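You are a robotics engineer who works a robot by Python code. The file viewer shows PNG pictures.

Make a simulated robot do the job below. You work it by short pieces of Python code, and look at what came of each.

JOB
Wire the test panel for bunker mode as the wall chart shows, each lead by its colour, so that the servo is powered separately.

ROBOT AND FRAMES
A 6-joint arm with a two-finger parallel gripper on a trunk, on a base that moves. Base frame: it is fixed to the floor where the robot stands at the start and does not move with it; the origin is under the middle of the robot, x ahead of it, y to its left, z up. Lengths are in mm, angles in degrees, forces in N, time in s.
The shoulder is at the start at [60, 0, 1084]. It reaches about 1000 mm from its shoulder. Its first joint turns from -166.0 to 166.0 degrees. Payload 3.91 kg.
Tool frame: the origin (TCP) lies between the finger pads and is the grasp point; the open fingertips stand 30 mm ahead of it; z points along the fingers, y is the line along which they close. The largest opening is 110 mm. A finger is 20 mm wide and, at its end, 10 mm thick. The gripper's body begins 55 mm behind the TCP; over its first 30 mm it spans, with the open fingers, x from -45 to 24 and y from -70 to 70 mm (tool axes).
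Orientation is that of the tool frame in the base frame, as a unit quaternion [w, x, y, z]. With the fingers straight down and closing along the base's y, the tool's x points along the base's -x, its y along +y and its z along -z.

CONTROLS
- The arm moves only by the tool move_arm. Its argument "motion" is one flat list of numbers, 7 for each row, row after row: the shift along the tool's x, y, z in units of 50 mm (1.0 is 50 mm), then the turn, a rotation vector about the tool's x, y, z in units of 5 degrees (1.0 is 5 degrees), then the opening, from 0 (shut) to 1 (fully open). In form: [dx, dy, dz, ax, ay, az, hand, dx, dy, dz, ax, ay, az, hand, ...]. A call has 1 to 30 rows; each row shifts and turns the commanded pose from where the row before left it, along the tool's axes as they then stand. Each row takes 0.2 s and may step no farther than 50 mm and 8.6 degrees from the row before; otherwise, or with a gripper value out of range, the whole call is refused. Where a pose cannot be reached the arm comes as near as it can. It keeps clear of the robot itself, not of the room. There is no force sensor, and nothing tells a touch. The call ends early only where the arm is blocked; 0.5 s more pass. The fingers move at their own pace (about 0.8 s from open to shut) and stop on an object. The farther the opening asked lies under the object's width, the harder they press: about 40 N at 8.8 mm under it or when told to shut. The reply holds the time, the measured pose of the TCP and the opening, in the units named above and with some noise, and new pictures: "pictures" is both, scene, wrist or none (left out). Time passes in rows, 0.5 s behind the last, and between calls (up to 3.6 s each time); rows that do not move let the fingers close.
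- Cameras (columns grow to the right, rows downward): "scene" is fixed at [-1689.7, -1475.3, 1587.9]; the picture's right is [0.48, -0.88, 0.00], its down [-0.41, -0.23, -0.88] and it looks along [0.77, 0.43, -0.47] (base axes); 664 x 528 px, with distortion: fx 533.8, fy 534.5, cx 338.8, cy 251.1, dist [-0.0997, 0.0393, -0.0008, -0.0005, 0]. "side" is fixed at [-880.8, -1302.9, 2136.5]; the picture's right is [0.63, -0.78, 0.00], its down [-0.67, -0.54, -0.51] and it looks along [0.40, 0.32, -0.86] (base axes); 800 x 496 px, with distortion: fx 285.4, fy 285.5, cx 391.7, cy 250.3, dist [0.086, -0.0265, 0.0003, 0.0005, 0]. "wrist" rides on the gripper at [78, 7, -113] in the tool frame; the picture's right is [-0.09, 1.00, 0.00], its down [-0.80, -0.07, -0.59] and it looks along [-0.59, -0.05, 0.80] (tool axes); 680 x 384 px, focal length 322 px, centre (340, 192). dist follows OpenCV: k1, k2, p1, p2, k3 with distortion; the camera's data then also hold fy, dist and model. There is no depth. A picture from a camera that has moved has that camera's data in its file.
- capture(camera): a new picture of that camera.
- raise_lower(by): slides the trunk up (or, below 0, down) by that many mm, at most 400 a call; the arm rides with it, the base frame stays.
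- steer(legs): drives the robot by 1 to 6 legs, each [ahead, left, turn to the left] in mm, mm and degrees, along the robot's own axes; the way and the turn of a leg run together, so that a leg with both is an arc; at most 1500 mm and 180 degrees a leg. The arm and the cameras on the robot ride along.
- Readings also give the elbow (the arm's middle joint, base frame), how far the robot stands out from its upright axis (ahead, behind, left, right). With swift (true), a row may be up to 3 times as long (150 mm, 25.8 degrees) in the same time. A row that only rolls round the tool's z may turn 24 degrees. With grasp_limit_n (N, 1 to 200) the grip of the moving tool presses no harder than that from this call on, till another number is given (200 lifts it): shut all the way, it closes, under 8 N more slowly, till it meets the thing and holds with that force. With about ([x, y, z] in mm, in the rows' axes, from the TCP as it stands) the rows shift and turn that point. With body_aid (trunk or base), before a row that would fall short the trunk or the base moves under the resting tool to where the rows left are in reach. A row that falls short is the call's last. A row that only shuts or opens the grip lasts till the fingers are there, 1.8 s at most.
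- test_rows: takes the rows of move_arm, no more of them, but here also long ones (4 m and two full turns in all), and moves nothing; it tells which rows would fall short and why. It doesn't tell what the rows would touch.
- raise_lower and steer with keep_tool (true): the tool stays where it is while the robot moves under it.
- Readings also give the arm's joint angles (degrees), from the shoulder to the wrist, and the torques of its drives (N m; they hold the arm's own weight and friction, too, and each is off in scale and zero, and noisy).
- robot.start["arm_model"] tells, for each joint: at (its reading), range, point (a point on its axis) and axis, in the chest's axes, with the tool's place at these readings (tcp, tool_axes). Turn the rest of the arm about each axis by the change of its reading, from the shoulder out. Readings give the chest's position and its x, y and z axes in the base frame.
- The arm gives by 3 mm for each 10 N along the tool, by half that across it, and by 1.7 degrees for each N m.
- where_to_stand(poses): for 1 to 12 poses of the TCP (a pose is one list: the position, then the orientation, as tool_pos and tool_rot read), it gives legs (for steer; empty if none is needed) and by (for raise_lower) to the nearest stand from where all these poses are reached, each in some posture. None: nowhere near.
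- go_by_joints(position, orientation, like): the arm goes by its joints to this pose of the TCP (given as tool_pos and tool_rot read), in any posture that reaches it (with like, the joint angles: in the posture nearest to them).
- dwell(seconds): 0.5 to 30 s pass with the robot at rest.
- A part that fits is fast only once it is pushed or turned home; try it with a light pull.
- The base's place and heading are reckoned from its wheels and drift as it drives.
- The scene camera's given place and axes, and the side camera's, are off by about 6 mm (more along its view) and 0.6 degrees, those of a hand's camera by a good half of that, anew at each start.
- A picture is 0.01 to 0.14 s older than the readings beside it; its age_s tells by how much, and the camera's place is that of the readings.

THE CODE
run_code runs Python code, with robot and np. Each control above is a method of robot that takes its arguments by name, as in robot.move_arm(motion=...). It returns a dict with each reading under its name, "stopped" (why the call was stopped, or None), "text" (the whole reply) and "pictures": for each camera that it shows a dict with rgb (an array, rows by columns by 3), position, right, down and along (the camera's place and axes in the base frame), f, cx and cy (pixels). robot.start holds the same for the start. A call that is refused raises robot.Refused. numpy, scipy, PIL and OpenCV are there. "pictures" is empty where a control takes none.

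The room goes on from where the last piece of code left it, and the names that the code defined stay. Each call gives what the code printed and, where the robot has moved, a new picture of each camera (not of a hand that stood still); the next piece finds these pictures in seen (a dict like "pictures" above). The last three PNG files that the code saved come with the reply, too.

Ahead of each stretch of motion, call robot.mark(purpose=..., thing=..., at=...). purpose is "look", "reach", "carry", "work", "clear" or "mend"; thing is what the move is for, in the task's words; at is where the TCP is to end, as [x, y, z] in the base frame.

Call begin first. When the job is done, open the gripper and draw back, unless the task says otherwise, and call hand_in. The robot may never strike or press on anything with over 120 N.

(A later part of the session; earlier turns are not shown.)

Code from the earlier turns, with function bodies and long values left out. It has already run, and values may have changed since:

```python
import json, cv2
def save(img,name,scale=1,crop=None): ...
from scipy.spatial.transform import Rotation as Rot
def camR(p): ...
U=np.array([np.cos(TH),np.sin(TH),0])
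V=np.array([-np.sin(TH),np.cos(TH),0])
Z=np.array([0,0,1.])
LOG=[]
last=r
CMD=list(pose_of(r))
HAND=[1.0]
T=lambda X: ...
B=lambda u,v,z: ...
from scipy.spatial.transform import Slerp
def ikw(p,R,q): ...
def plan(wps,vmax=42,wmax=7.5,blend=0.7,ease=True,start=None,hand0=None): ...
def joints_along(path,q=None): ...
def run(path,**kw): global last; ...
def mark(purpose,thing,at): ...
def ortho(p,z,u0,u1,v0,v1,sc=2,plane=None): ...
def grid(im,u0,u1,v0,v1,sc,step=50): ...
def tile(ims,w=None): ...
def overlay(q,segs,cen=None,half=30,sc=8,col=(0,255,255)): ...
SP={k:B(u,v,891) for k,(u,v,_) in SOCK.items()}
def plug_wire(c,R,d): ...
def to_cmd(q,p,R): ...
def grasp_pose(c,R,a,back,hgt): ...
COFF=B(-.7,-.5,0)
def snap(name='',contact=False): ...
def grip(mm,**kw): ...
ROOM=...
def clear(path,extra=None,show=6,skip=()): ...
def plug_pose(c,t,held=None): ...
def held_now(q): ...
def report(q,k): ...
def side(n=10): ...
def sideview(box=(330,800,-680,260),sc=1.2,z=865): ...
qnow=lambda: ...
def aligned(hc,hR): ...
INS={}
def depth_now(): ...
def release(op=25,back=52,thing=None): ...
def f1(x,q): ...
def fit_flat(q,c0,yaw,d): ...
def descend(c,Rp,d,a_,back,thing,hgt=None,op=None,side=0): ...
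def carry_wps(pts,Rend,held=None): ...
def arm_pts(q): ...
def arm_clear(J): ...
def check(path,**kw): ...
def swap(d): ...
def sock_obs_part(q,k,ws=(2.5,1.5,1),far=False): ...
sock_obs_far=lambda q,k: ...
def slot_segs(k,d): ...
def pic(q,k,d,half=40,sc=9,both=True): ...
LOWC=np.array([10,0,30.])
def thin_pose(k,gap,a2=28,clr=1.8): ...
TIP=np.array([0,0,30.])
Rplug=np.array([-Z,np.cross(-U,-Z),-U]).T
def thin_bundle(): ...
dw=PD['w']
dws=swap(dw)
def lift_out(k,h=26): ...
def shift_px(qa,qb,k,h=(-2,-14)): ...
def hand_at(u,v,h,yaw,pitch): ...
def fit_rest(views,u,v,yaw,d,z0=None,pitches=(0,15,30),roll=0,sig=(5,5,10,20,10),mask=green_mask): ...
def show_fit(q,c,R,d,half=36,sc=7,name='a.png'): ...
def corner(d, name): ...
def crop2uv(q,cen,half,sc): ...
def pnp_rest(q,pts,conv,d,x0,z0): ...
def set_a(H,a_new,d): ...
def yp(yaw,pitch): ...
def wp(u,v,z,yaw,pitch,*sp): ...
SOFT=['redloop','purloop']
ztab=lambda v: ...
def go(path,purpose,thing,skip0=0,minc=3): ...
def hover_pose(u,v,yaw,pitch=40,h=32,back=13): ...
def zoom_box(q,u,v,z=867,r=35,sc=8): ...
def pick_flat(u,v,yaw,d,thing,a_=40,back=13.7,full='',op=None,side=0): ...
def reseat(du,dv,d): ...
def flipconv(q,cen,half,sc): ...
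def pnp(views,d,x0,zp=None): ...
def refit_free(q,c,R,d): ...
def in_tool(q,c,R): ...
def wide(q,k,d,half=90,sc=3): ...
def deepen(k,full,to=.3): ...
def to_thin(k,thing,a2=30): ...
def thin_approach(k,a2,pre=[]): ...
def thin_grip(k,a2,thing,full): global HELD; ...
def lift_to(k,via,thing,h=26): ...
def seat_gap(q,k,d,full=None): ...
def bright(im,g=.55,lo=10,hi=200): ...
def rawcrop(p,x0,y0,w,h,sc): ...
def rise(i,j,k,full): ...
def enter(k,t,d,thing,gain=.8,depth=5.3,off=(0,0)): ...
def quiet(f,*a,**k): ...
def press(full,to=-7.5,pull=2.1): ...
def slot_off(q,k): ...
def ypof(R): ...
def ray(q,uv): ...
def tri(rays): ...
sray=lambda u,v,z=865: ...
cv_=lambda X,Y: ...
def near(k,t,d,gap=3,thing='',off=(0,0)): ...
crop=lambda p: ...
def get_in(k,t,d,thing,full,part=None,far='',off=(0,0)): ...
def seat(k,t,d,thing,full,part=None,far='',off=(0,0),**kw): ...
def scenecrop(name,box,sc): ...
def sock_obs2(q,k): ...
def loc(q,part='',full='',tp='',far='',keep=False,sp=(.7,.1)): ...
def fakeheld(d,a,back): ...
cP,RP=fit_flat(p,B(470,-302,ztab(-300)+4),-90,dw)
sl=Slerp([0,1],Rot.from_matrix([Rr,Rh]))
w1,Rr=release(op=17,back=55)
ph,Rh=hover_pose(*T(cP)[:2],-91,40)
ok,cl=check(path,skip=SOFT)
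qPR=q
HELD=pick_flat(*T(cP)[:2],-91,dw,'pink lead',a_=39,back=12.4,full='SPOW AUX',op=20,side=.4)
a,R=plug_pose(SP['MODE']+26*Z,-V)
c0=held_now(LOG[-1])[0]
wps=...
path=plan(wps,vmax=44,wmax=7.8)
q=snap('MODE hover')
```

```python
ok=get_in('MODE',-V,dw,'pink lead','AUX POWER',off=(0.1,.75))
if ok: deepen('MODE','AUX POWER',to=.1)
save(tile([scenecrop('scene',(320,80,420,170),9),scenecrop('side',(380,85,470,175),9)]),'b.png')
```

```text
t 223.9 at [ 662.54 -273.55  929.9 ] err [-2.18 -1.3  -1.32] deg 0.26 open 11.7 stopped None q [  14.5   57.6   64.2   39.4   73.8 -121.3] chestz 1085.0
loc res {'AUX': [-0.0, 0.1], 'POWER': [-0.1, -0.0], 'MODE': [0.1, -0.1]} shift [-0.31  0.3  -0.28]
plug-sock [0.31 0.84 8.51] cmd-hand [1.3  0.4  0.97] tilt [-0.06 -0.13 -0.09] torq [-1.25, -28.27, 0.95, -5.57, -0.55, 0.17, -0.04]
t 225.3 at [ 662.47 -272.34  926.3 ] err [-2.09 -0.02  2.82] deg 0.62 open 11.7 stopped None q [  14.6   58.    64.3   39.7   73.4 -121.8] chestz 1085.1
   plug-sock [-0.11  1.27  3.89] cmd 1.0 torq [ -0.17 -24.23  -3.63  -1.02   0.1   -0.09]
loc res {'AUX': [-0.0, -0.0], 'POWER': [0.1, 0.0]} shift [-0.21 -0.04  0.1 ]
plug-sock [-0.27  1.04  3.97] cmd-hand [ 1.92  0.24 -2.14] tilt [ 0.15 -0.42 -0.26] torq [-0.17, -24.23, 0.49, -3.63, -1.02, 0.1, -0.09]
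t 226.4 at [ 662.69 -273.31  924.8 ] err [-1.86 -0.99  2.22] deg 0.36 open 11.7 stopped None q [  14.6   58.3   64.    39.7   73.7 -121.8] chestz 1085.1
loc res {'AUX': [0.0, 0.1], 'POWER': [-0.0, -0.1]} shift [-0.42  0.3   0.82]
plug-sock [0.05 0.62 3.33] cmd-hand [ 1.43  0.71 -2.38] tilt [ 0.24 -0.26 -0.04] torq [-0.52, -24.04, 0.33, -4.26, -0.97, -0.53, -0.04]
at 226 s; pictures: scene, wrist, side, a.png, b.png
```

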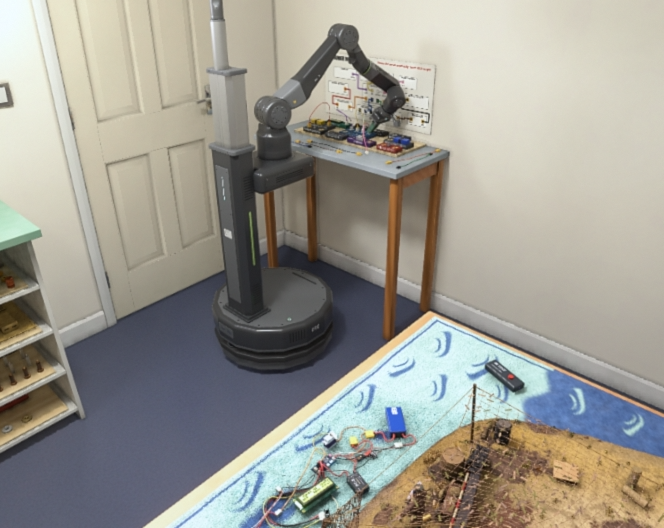

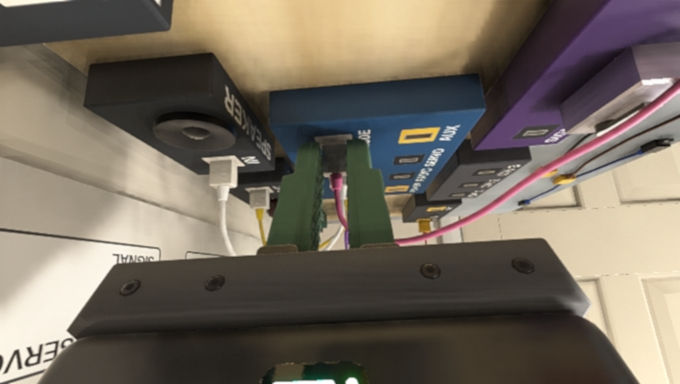

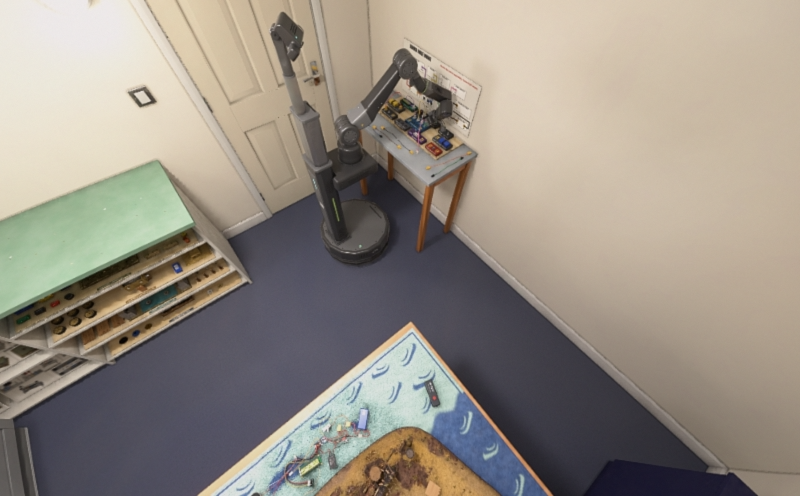

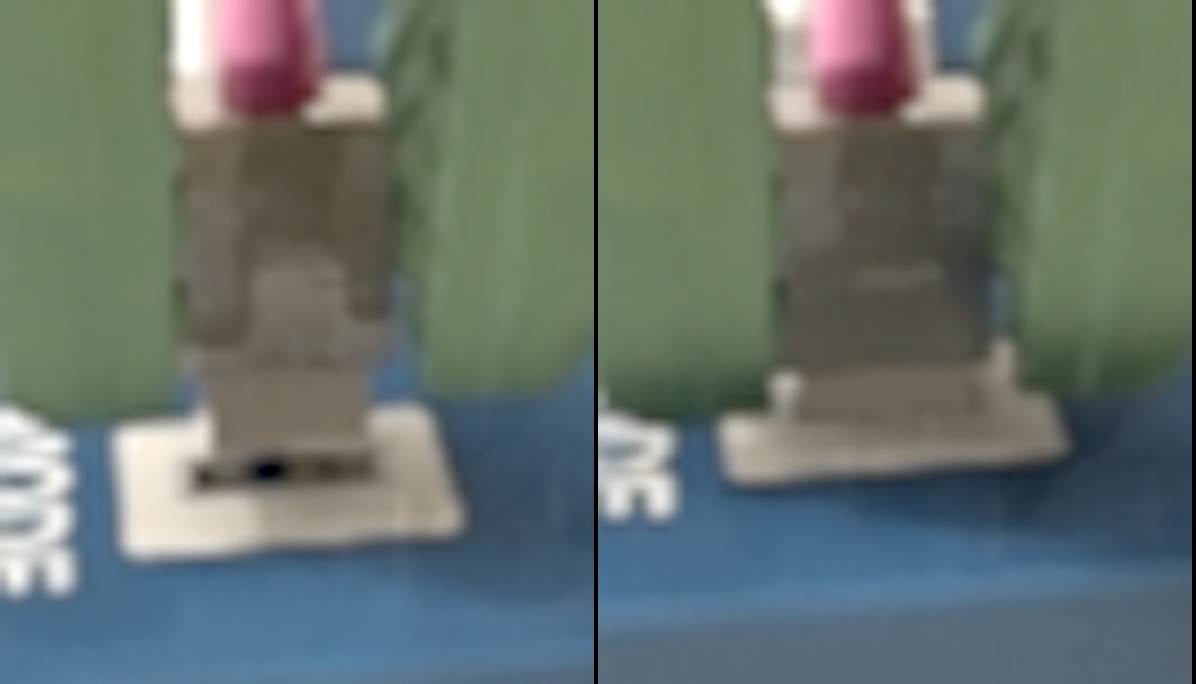

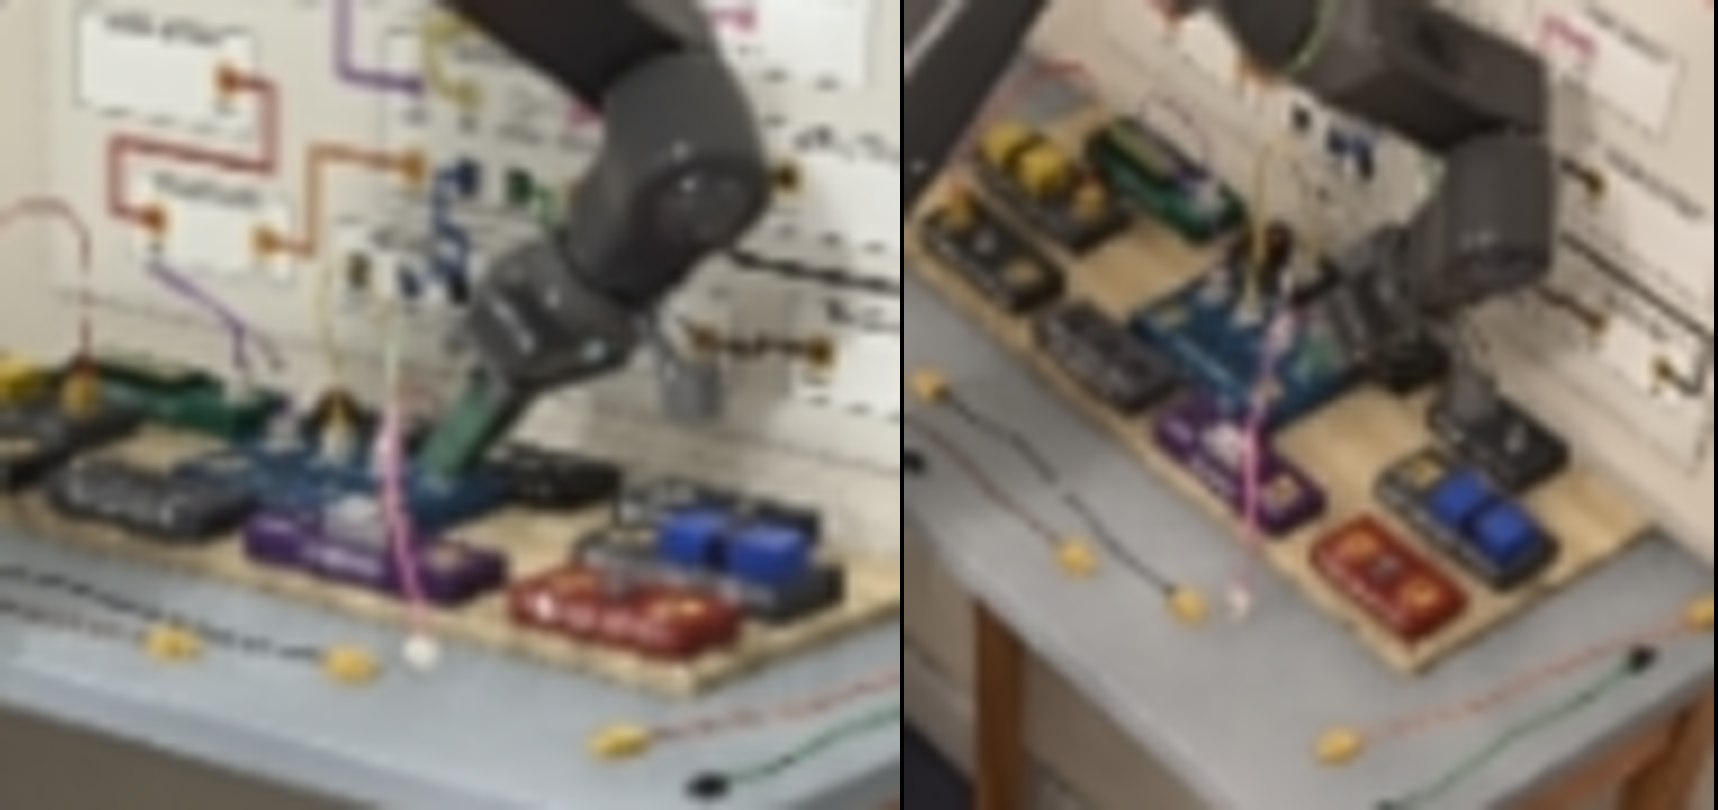

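```python
q=LOG[-1];S=side()
def uray(P,uv):
    K=np.array([[P['f'],0,P['cx']],[0,P.get('fy',P['f']),P['cy']],[0,0,1]]);xy=cv2.undistortPoints(np.array([[uv]],float),K,np.array(P.get('dist',[0]*5),float))[0,0]
    d=camR(P)@np.r_[xy,1];return P['position'],d/np.linalg.norm(d)
def wire3d(q,wpts,S,spts):
    spts=np.array(spts,float);dense=np.concatenate([np.linspace(a,b,20) for a,b in zip(spts[:-1],spts[1:])]);R_=[uray(S,s) for s in dense];out=[]
    for w in wpts:
        r=ray(q,w);res=[tri([r,s]) for s in R_];i=int(np.argmin([np.linalg.norm(np.cross(X-r[0],r[1])) for X,e in res]));print(w,T(res[i][0]).round(),res[i][1],i);out.append(res[i][0])
    return out
sp_=[(380+(x-904-4)/9,85+(y-4)/9) for x,y in((1292,315),(1277,342),(1260,400),(1252,450),(1250,520),(1240,590))]
W=wire3d(q,[(397,243),(440,233),(490,207),(540,176),(600,142),(660,105)],S,sp_)
for w in((338,190),(341,210),(346,226)):
    o,d_=ray(q,w);print([T(o+d_*((v-o@V)/(d_@V))).round() for v in(-250,-245)])
```

```text
(397, 243) [ 635. -251.  947.] [0.5, 0.5] 0
(440, 233) [ 617. -261.  945.] [0.2, 0.2] 13
(490, 207) [ 598. -272.  936.] [0.1, 0.1] 27
(540, 176) [ 581. -284.  927.] [0.5, 0.5] 37
(600, 142) [ 566. -297.  919.] [0.3, 0.3] 48
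(660, 105) [ 553. -308.  912.] [0.2, 0.2] 57
[array([ 662., -250.,  918.]), array([ 663., -245.,  917.])]
[array([ 661., -250.,  929.]), array([ 662., -245.,  928.])]
[array([ 659., -250.,  937.]), array([ 660., -245.,  936.])]
at 226 s; pictures: none, as the robot has not moved
```

```python
INS['home']=INS['gap']+.4
pg,Rg,cF=thin_pose('MODE',INS['gap'],24);pg=pg+.4*V;Rr=INS['Rc'];sl=Slerp([0,1],Rot.from_matrix([Rr,Rg]))
tipw=lambda u,v,z,f,*r:(B(u,v,z)-sl(f).as_matrix()@TIP-COFF,sl(f).as_matrix(),*r)
w1,Rr=release(op=22,back=48)
zt=Rg[:,2]
path=plan([(w1,Rr,None,.8),tipw(652,-288,975,.35,None),tipw(627,-256,982,.92,None),(pg-66*zt-COFF,Rg,22/110),(pg-20*zt-COFF,Rg,19/110,.6)],vmax=35,wmax=8)
print([T(a+R_@TIP).round().tolist() for a,R_,h in path])
go(path,'reach','pink lead',1)
q=snap('pink thin hover');loc(q,full='AUX POWER SERVO MSW SBAT');save(overlay(q,plug_wire(cF,Rplug,dws),cen=cF+6*Z,half=45,sc=8)[::-1,::-1],'a.png')
```

```text
t 227.3 at [ 661.13 -272.34  926.5 ] err [-3.42 -0.02  0.29] deg 0.28 open 21.5 stopped None q [  14.5   58.    64.4   39.4   73.5 -121.6] chestz 1086.1
[[665.0, -262.0, 913.0], [664.0, -275.0, 931.0], [663.0, -283.0, 945.0], [660.0, -285.0, 954.0], [657.0, -286.0, 962.0], [654.0, -286.0, 970.0], [651.0, -284.0, 975.0], [648.0, -280.0, 977.0], [645.0, -275.0, 978.0], [641.0, -270.0, 979.0], [637.0, -266.0, 980.0], [633.0, -261.0, 981.0], [632.0, -256.0, 978.0], [637.0, -252.0, 964.0], [646.0, -250.0, 945.0], [654.0, -249.0, 929.0], [658.0, -249.0, 919.0]]
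16 rows; nan 0 end q [-2. 43. 96. -3. 17.  5.] margin [147.  62.  55. 124.  38.  52.] forearm: wall 25, above 1015 64
  clear [(23.2, 'finger', 'ctrl', 15), (33.5, 'finger', 'spk', 0), (44.2, 'finger', 'board', 15)]
  soft [(-10.1, 'finger', 'whiloop', 15), (5.7, 'body', 'yelloop', 15), (6.7, 'body', 'whiloop', 15)]
t 231.3 at [ 643.7  -247.75  944.9 ] err [-2.02  1.68 -1.76] deg 0.47 open 19.1 stopped None q [-2.5 42.9 96.1 -3.6 16.8  5.2] chestz 1085.7
loc res {'AUX': [0.0, -0.1], 'POWER': [-0.0, -0.0], 'SERVO': [0.0, 0.0], 'MSW': [0.2, 0.1], 'SBAT': [-0.0, 0.0]} shift [ 0.11  0.44 -0.75]
at 231 s; pictures: scene, wrist, side, a.png
```

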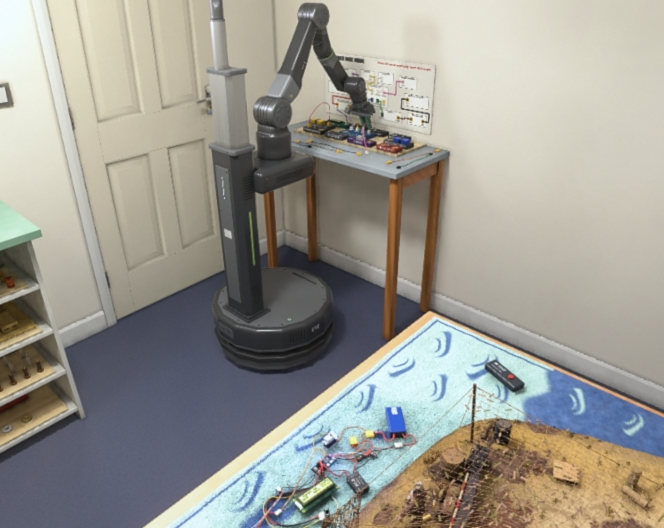

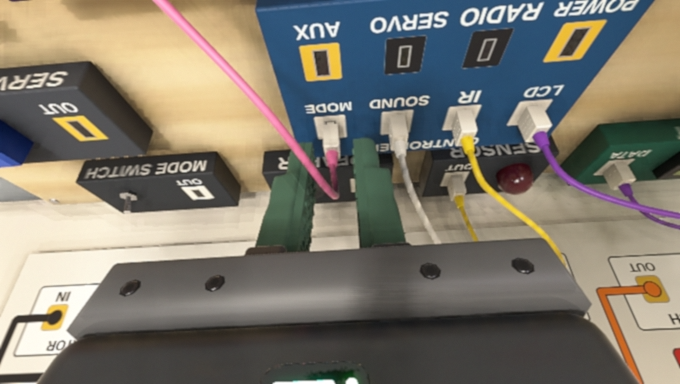

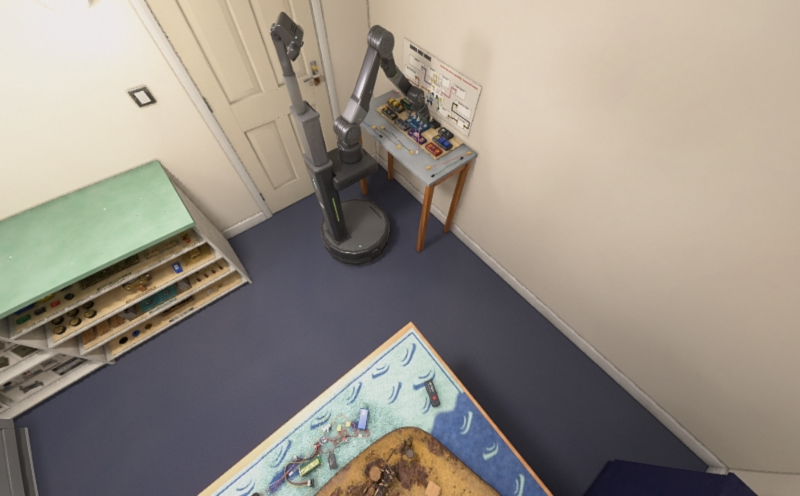

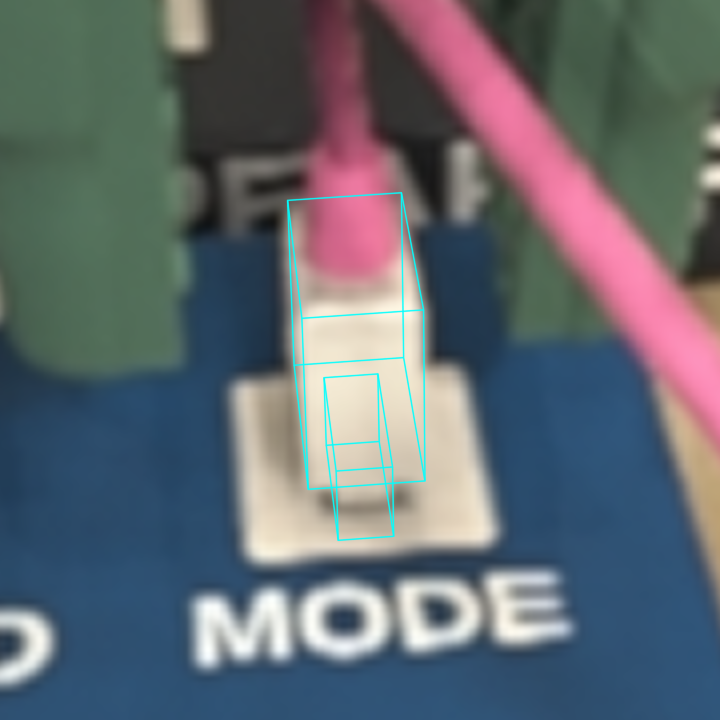

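```python
def thin_grip(k,a2,thing,full):
    global HELD
    q=LOG[-1];pg,Rg,cF=thin_pose(k,INS['gap'],a2);pc,Rc=to_cmd(q,pg,Rg);pc=pc+.4*(-COFF-(q['cp']-q['hp']))
    path=plan([(pc-7*Rc[:,2],Rc,17.5/110),(pc,Rc,None,.5)],vmax=14,blend=.4)
    mark('reach',thing,pg);run(path);q=snap('thin down');loc(q,full=full)
    hc=q['hR'].T@(cF-q['hp']);print('in tool',hc);assert abs(hc[1])<2.8
    if abs(hc[1])>.9: run([(CMD[0]+CMD[1][:,1]*hc[1],CMD[1],HAND[0])]+[(CMD[0]+CMD[1][:,1]*hc[1],CMD[1],0)]*3)
    else: grip(0)
    q=snap('thin shut',True);loc(q,full=full);assert 6<last['opening']<7.6
    HELD=aligned(q['hR'].T@(cF-q['hp']),q['hR'].T@Rplug);print(HELD[0],'clear',(HELD[0]-LOWC)@HELD[1][:,0])
    return overlay(q,plug_wire(cF,Rplug,dws),cen=cF+6*Z,half=30,sc=8)[::-1,::-1]
im=thin_grip('MODE',24,'pink lead','AUX MSW SBAT POWER');save(im,'a.png')
```

```text
t 232.5 at [ 652.45 -250.03  927.3 ] err [-1.96  0.72 -2.26] deg 0.31 open 17.7 stopped None q [-2.  45.5 94.3 -1.5 16.   3.6] chestz 1085.7
loc res {'AUX': [0.0, -0.0], 'MSW': [0.0, 0.0], 'SBAT': [-0.0, -0.0], 'POWER': [-0.0, 0.0]} shift [ 0.19  0.17 -0.46]
in tool [ 3.94 -0.24 33.98]
t 233.1 at [ 652.35 -250.05  927.3 ] err [-2.06  0.7  -2.26] deg 0.36 open 6.9 stopped None q [-1.9 45.5 94.2 -0.9 16.3  2.9] chestz 1085.7
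loc res {'AUX': [0.0, -0.0], 'MSW': [0.1, 0.1], 'SBAT': [-0.1, -0.0], 'POWER': [-0.0, 0.0]} shift [-0.01 -0.22  0.25]
[ 3.73 -0.1  33.9 ] clear 1.0194872362913865
at 233 s; pictures: scene, wrist, side, a.png
```

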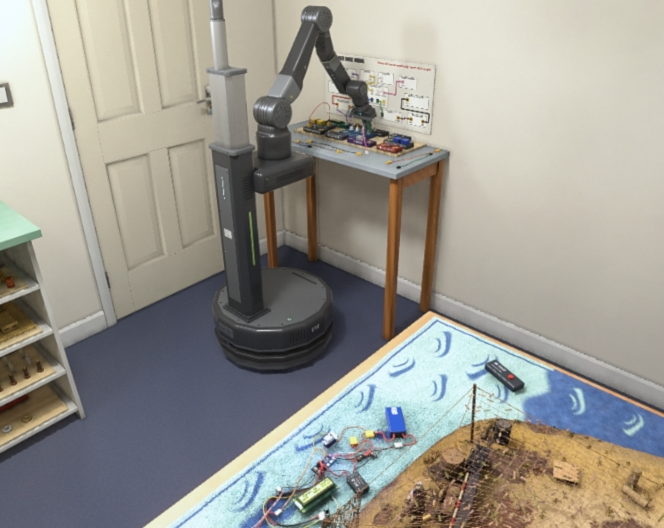

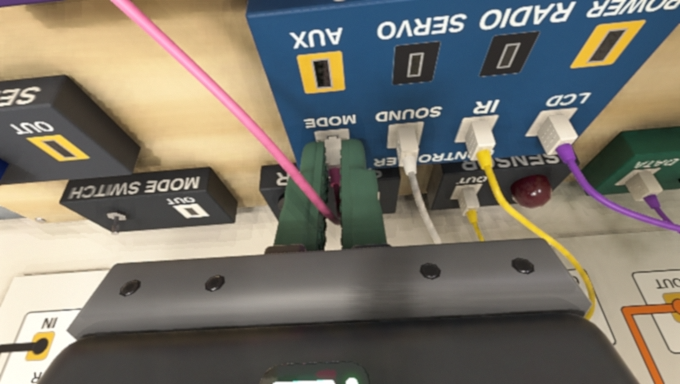

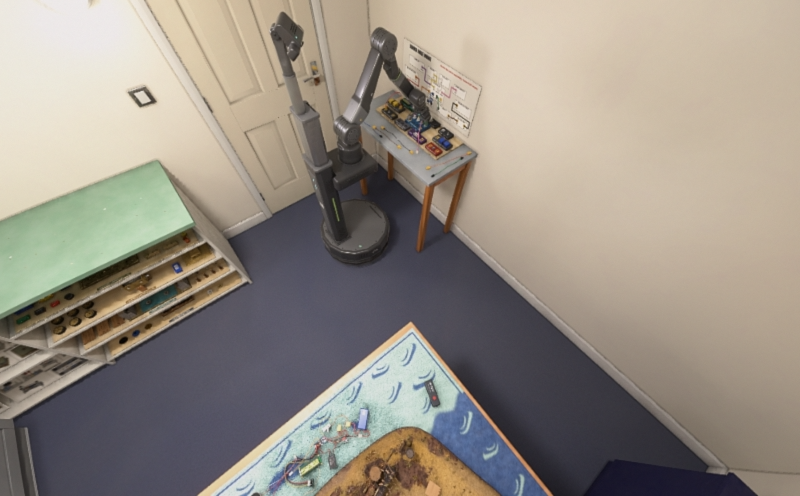

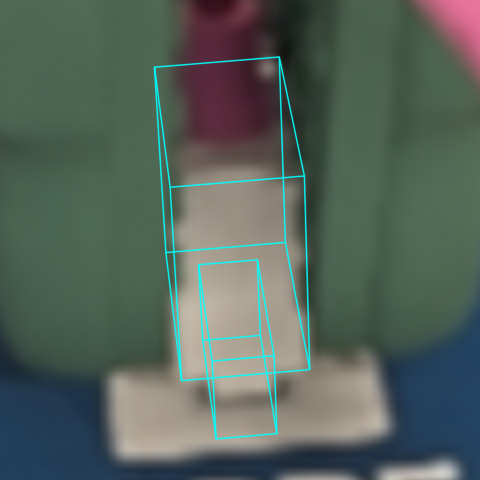

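```python
q=lift_to('MSW',[B(690,-312,926)],'pink lead',h=24)
loc(q,full='MSW');report(q,'MSW');print(slot_off(q,'MSW'))
save(tile([wide(q,'MSW',dws,60,6),crop(q)]),'a.png');save(sideview(),'b.png')
```

```text
8 rows; nan 0 end q [  9.  50.  76.   8.  30. -15.] margin [155.  68.  59. 156.  85. 157.] forearm: wall 72, above 1015 68
  clear [(24.9, 'finger', 'msw', 7), (25.6, 'finger', 'ctrl', 0), (30.3, 'finger', 'tog2', 7)]
  soft [(-8.6, 'finger', 'whiloop', 0), (4.6, 'body', 'whiloop', 0), (9.7, 'body', 'yelloop', 0)]
t 235.6 at [ 715.23 -356.57  947.3 ] err [-1.05 -0.51 -1.07] deg 0.31 open 6.9 stopped None q [  9.3  50.   77.    7.7  29.5 -15.7] chestz 1085.6
loc res {'MSW': [0.0, -0.0]} shift [-0.66  0.88 -0.96]
plug-sock [-1.25  0.85 22.75] cmd-hand [ 1.94 -0.33  1.24] tilt [-0.01  0.03  0.15] torq [-0.95, -26.52, 0.62, -5.15, -1.11, -0.68, -0.03]
[-0.47 -0.66  5.33  2.55]
at 236 s; pictures: scene, wrist, side, a.png, b.png
```

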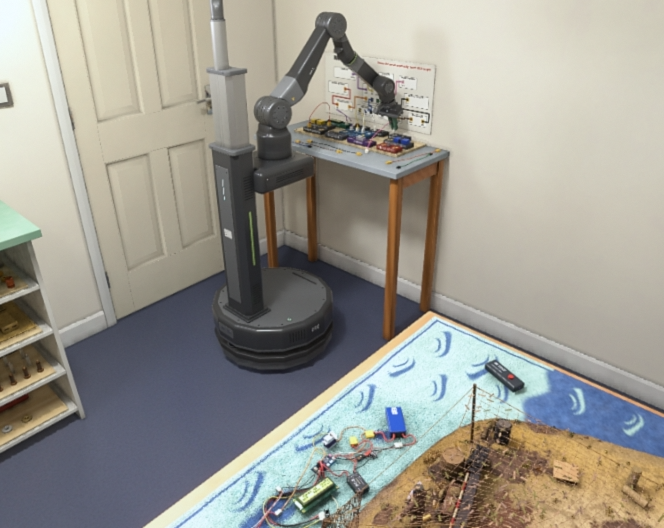

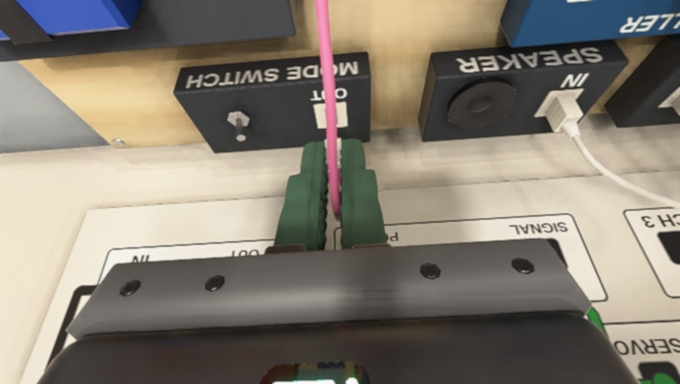

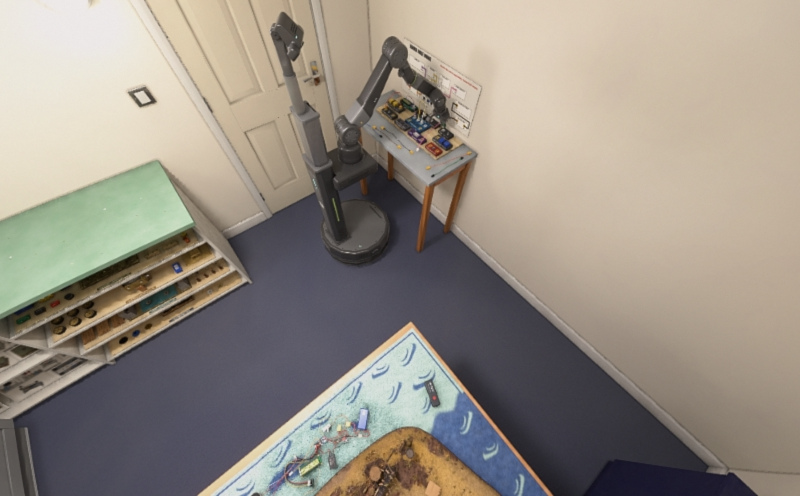

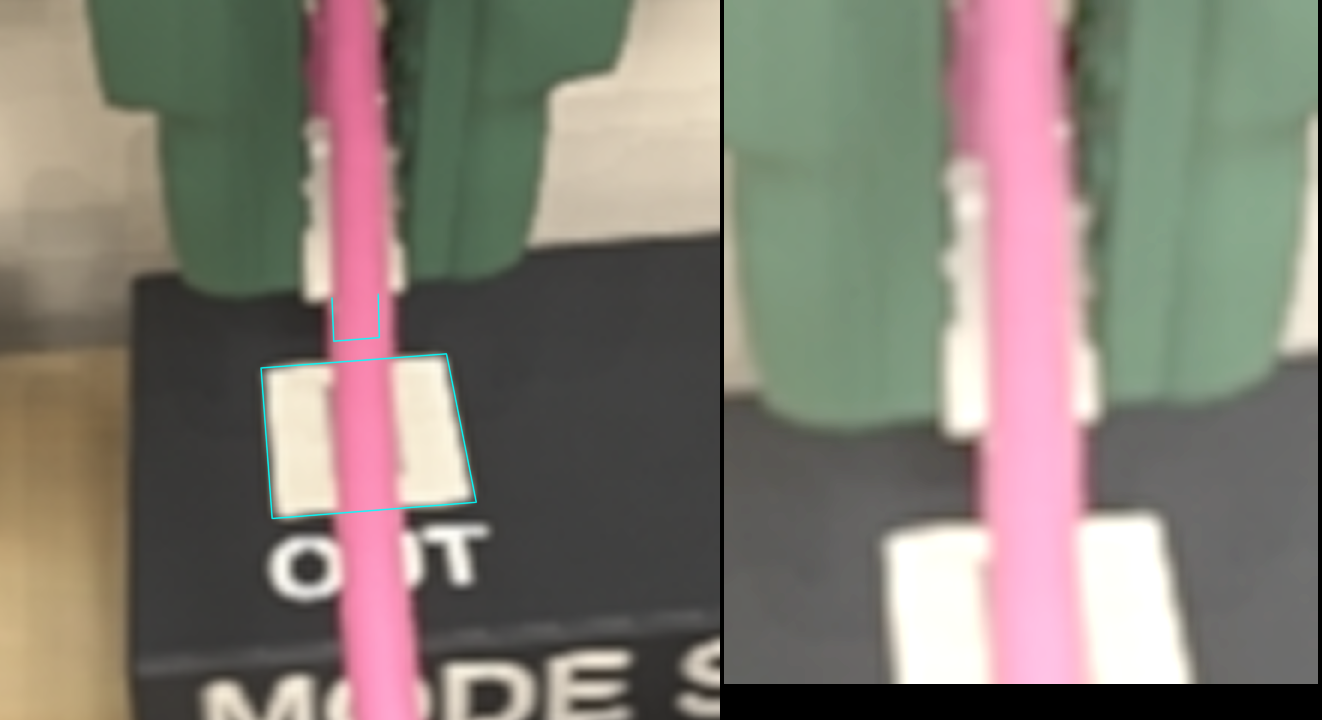

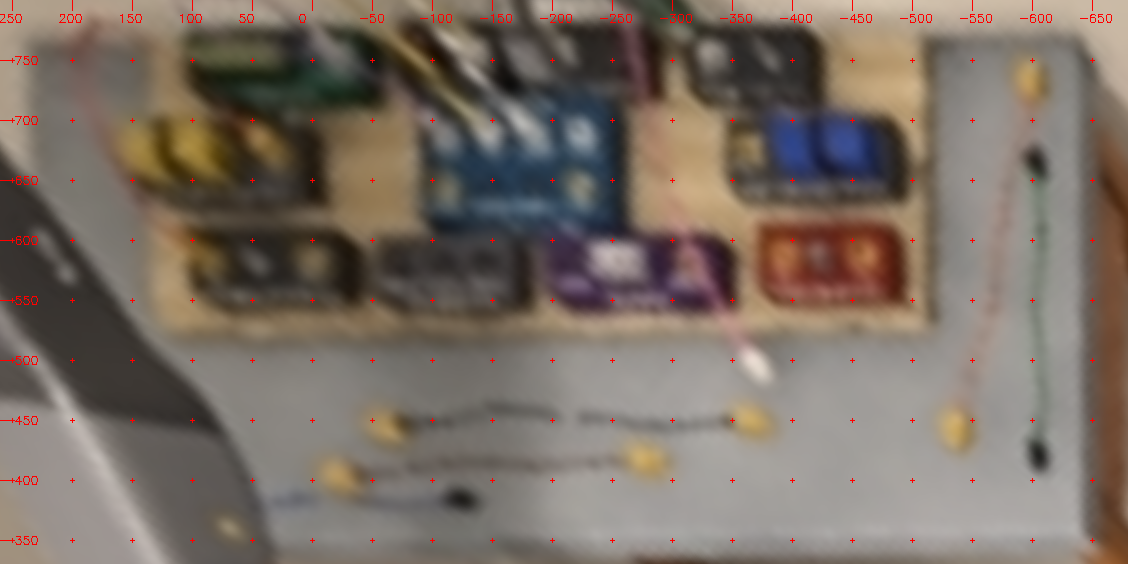

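```python
_loc0=loc
def loc(q,part='',full='',**kw):
    ts=full.split();pp=[t[:-2] for t in ts if t.endswith('/p')]
    return _loc0(q,part=' '.join(dict.fromkeys(part.split()+pp)),full=' '.join(t for t in ts if not t.endswith('/p')),**kw)
loc(q,full='MSW SPK/p');report(q,'MSW')
r=seat('MSW',-U,dws,'pink lead','MSW/p SPK/p',off=(0,.2))
```

```text
loc res {'MSW': [0.1, -0.0], 'SPK': [-0.0, -0.0]} shift [ 0.04  0.82 -1.65]
plug-sock [-0.54  0.79 22.06] cmd-hand [ 1.24 -0.28  1.93] tilt [-0.03  0.01  0.14] torq [-0.95, -26.52, 0.62, -5.15, -1.11, -0.68, -0.03]
t 236.3 at [ 716.08 -358.02  933.9 ] err [-0.55 -1.65 -0.43] deg 0.45 open 6.9 stopped None q [  9.3  51.5  76.9   8.1  28.1 -16.1] chestz 1085.6
loc res {'MSW': [0.1, -0.0], 'SPK': [-0.0, -0.0]} shift [ 0.64  1.24 -0.86]
plug-sock [1.06 0.47 8.58] cmd-hand [-0.01 -0.29  1.38] tilt [-0.1   0.02  0.27] torq [-0.42, -27.05, 1.03, -5.66, -1.0, -0.54, -0.12]
t 237.5 at [ 716.51 -357.2   930.2 ] err [ 0.73 -0.62  3.91] deg 0.57 open 6.9 stopped None q [  9.4  51.8  77.2   8.6  27.2 -16.8] chestz 1085.3
   plug-sock [ 0.54 -0.41  4.82] cmd 1.0 torq [  0.25 -21.    -2.63  -0.79   0.08  -0.07]
loc res {'MSW': [0.0, -0.1], 'SPK': [-0.0, 0.1]} shift [ 0.01  1.3  -0.63]
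plug-sock [0.24 0.18 4.49] cmd-hand [ 0.09 -0.21 -2.53] tilt [-0.14 -0.22  0.44] torq [0.25, -21.0, 0.59, -2.63, -0.79, 0.08, -0.07]
t 238.5 at [ 715.7  -357.28  924.7 ] err [-0.07 -0.7   6.91] deg 1.02 open 6.9 stopped None q [  9.4  52.4  77.4   9.   26.1 -17.3] chestz 1085.4
plug-sock [ 0.33 -0.14 -0.2 ] cmd-hand [ 0.33  0.06 -6.23] tilt [-0.22 -0.8   0.38] torq [0.39, -14.8, 0.72, 0.63, -0.61, 1.12, -0.05]
t 239.3 at [ 716.02 -357.31  925.  ] err [ 0.24 -0.73 -2.44] deg 0.48 open 6.9 stopped None q [  9.3  52.2  77.3   8.4  26.9 -16.5] chestz 1084.7
plug-sock [ 0.4  -0.1  -0.12] cmd-hand [-0.15  0.04  3.21] tilt [-0.15 -0.08  0.32] torq [-1.23, -28.93, 0.72, -4.63, -1.19, -0.08, -0.05]
rose by 0.08 hm 0.0
at 239 s; pictures: scene, wrist, side, a.png
```

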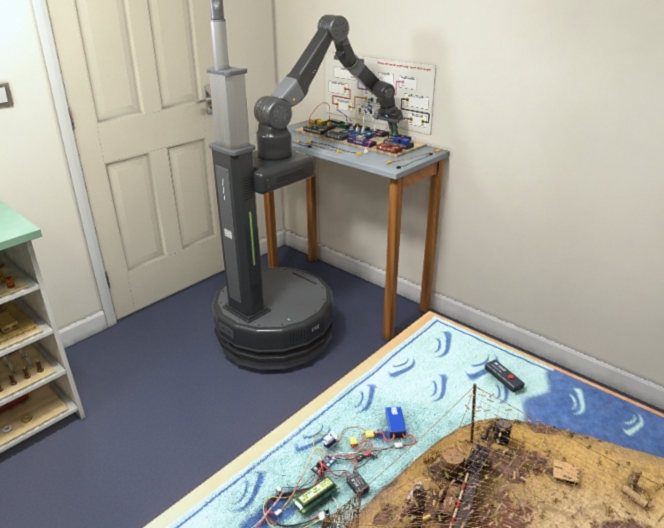

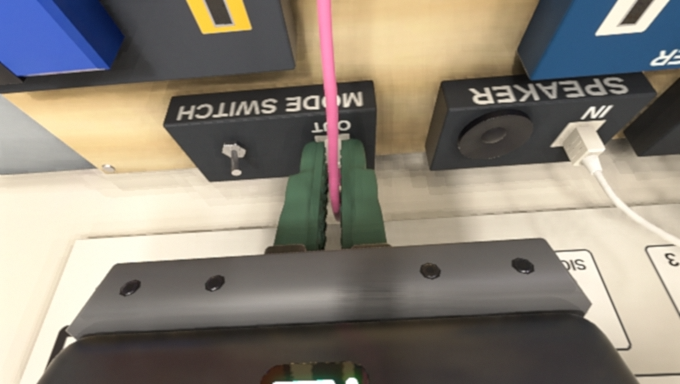

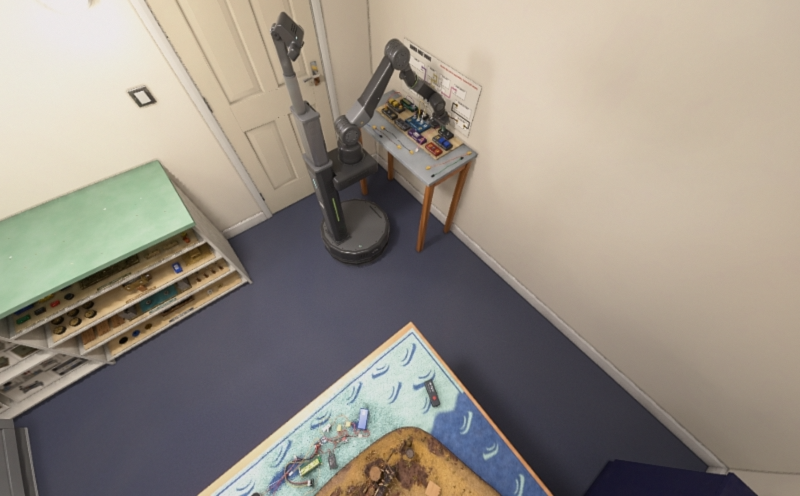

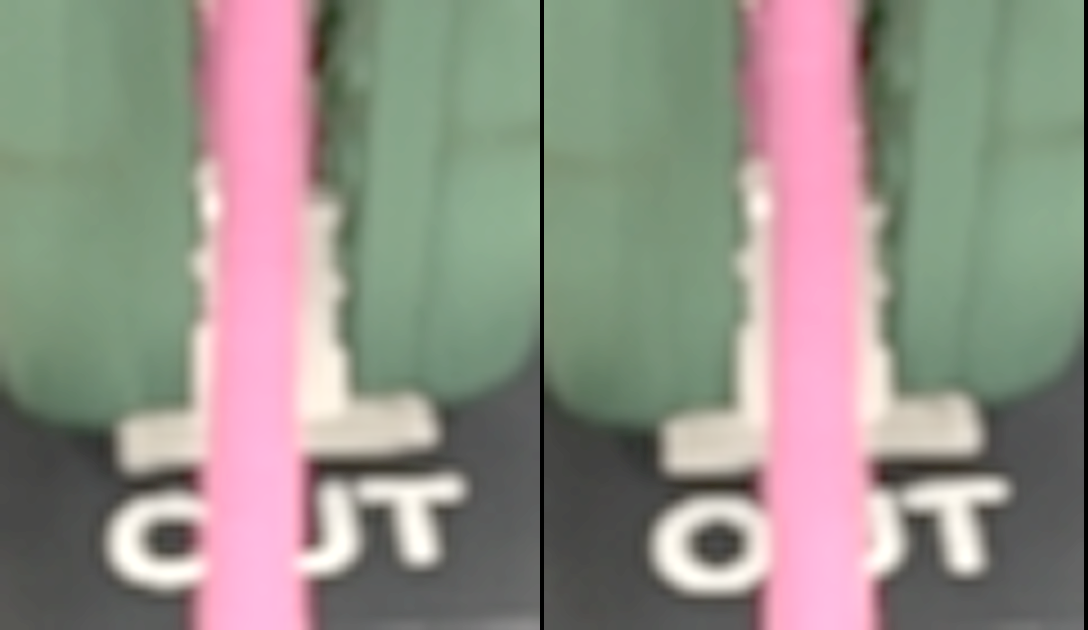

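```python
save(sideview((400,600,-460,-280),4),'c.png')
w1,Rr=release(op=19,back=68)
ph,Rh=hover_pose(489,-375,184,68,h=38)
sl=Slerp([0,1],Rot.from_matrix([Rr,Rh]))
path=plan([(w1,Rr,None,.8),(B(620,-362,1005),sl(.4).as_matrix(),None),(B(535,-370,985),sl(.9).as_matrix(),None),(ph+B(0,0,18),Rh,26/110),(ph,Rh,None,.6)],wmax=7.5)
ok,cl=check(path,skip=SOFT);assert ok and cl>5
mark('clear','pink lead',path[2][0]);run(path[:3]);mark('reach','pink lead',ph);run(path[3:])
q=snap('pink L hover');save(zoom_box(q,495,-374,868),'a.png')
```

```text
t 240.1 at [ 714.78 -358.63  925.4 ] err [-0.99 -2.05  0.06] deg 0.48 open 18.6 stopped None q [  9.3  52.2  77.4   8.4  26.9 -16.5] chestz 1087.0
11 rows; nan 0 end q [ 12.  48.  88.  -7.  65. -12.] margin [152.  67.  64. 156.  47. 156.] forearm: wall 79, above 1015 47
  clear [(16.8, 'finger', 'msw', 0), (25.9, 'finger', 'tog2', 0), (31.4, 'finger', 'reg', 10), (31.9, 'finger', 'servo', 10)]
t 241.3 at [ 677.05 -357.96  986.3 ] err [-1.   -0.46 -0.25] deg 0.30 open 18.6 stopped None q [  9.9  43.7  81.3   6.1  34.6 -14.8] chestz 1087.0
t 243.3 at [ 505.04 -374.99  928.  ] err [ 0.41 -1.54 -0.76] deg 0.25 open 25.6 stopped None q [ 11.7  48.3  88.1  -6.6  65.  -12. ] chestz 1087.0
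at 243 s; pictures: scene, wrist, side, c.png, a.png
```

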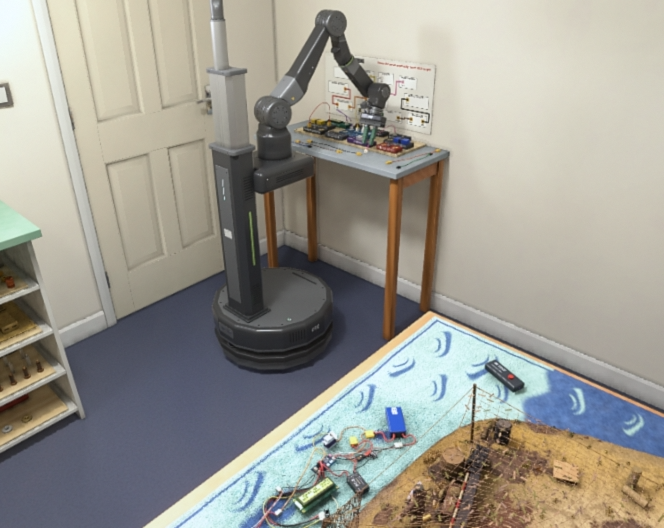

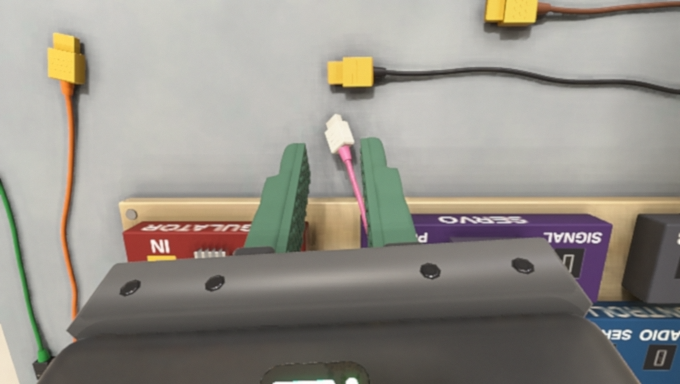

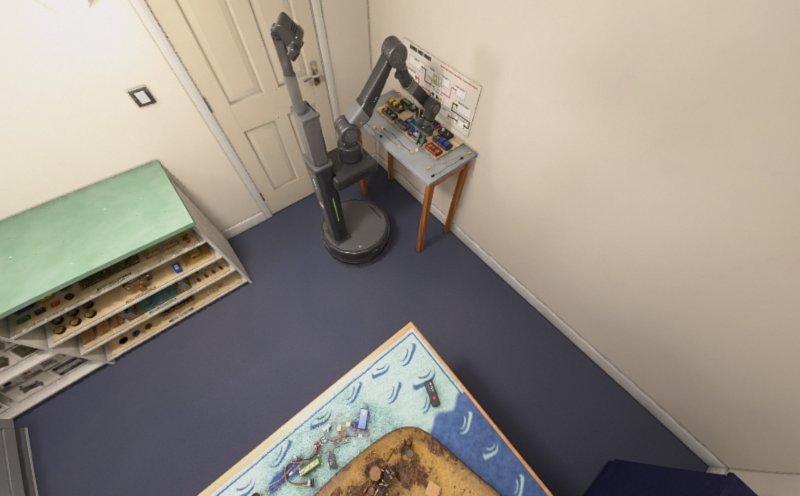

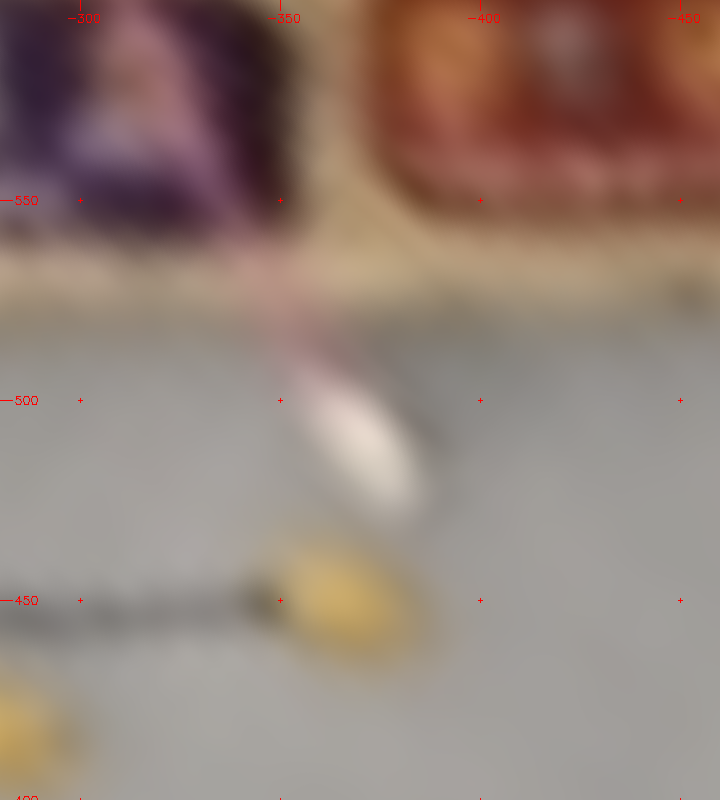

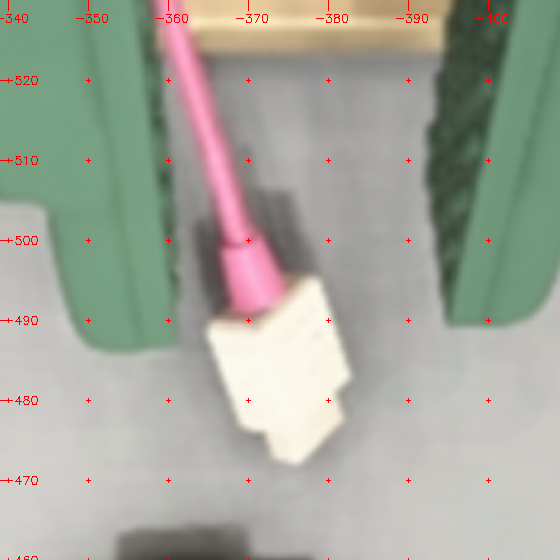

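```python
cen=B(485,-374,868)
im=overlay(q,[],cen=cen,half=30,sc=16).astype(float);save(tile([im.astype(np.uint8),np.clip((im-170)/85*255,0,255).astype(np.uint8)]),'a.png')
```

```text
at 243 s; pictures: a.png
```

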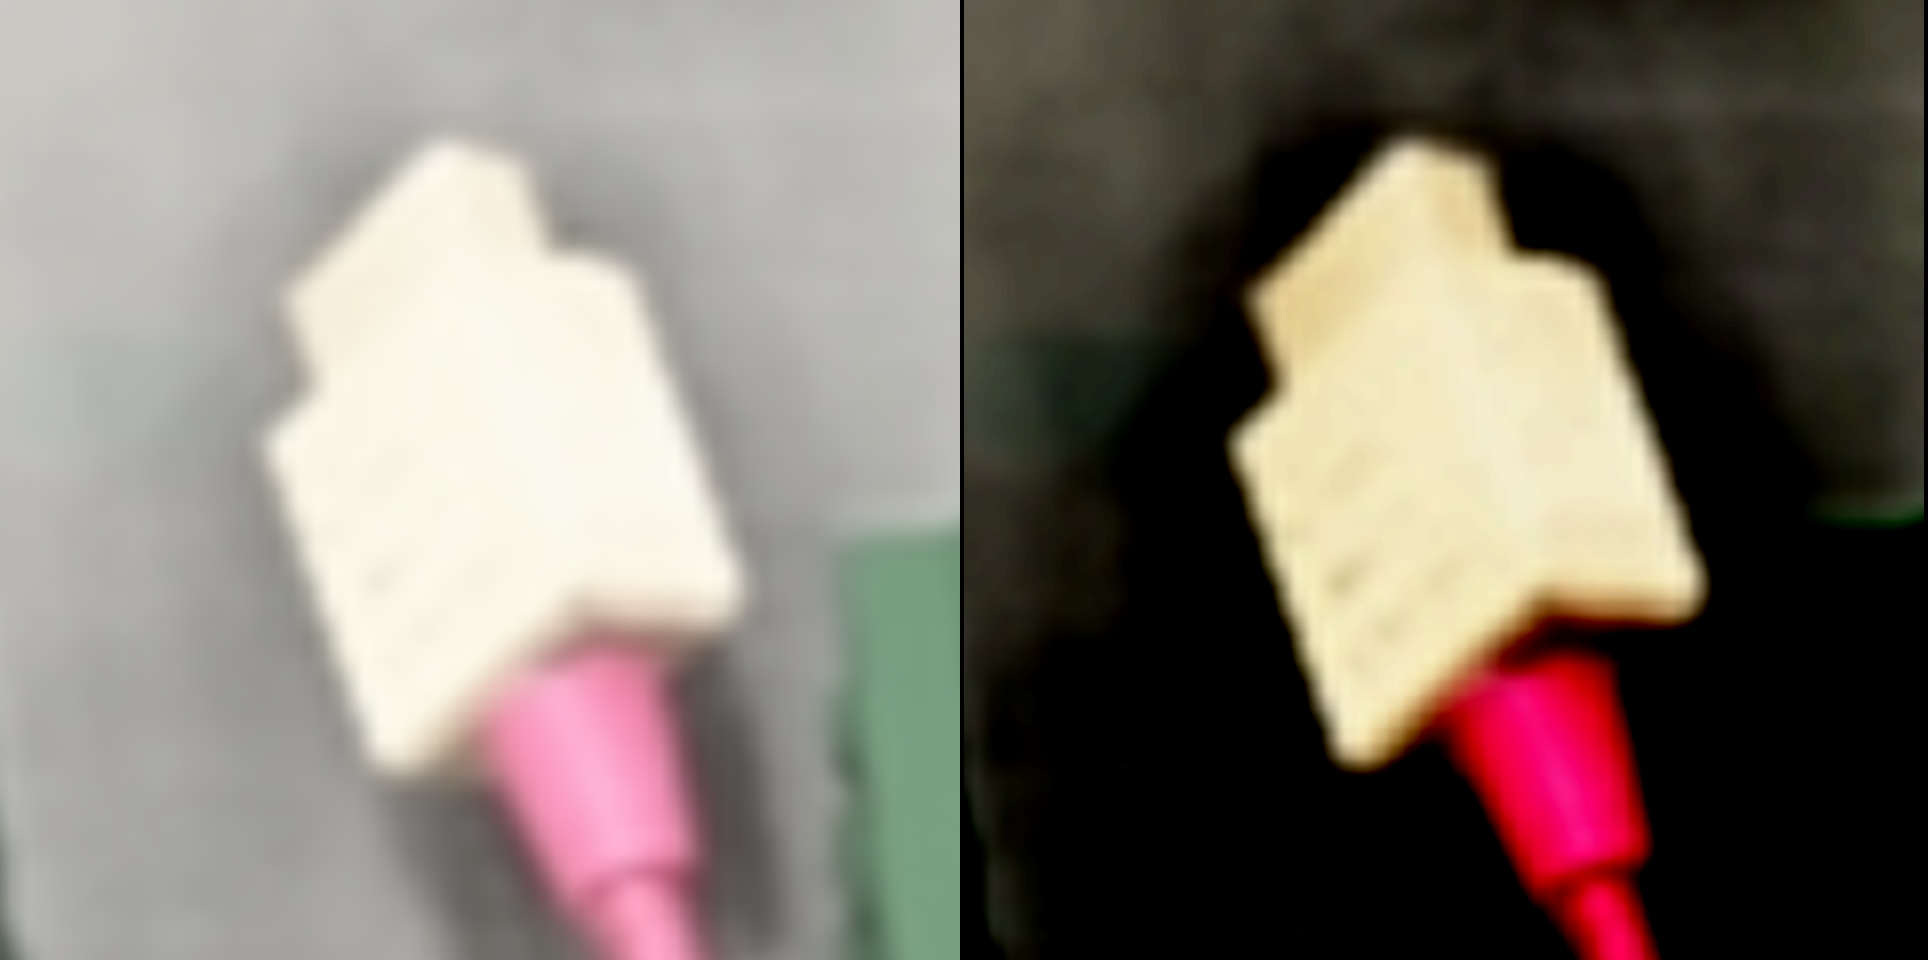

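```python
conv=crop2uv(q,cen,30,16)
pts=dict(bflt=(260,435),brlt=(374,782),brrt=(578,594),brrb=(752,612),bfrb=(628,262),nflt=(280,293),nfrt=(447,131),nfrb=(522,152))
c,Rp,x=pnp([(q,pts,conv)],dw,[480,-376,868,195,25,-45],(ztab(-375),.6))
show_fit(q,c,Rp,dw,half=30,sc=12)
for a_ in(30,36,42):
    pg,Rg=grasp_pose(c,Rp,a_,20*np.sin(np.radians(a_))+1,-2.5);print(a_,T(Rg[:,2]),T(Rg[:,1]),ikw(pg,Rg,qnow()),clear([(pg,Rg,21/110)],show=4))
```

```text
[ 479.99 -375.97  866.55  199.65   30.42  -40.06] res 0.58 sd [0.12 0.12 0.6  0.67 1.15 1.56] low 859.3
30 [-0.63  0.12 -0.77] [-0.56  0.61  0.55] (array([ 14.26,  60.15,  75.32,  -2.57,  84.2 , -62.89]), True) [(-0.7, 'finger', 'table', 0), (2.0, 'finger', 'reg', 0), (2.7, 'body', 'reg', 0), (4.5, 'body', 'sink', 0)]
36 [-0.57  0.2  -0.8 ] [-0.56  0.61  0.55] (array([ 16.41,  58.91,  75.84,   1.52,  82.26, -65.07]), True) [(0.2, 'finger', 'table', 0), (4.4, 'body', 'sink', 0), (4.5, 'finger', 'reg', 0), (7.0, 'body', 'reg', 0)]
42 [-0.5   0.28 -0.82] [-0.56  0.61  0.55] (array([ 18.64,  57.84,  76.45,   5.75,  80.42, -67.49]), True) [(1.0, 'finger', 'table', 0), (3.5, 'body', 'sink', 0), (7.0, 'finger', 'reg', 0), (9.4, 'finger', 'board', 0)]
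at 243 s; pictures: a.png
```

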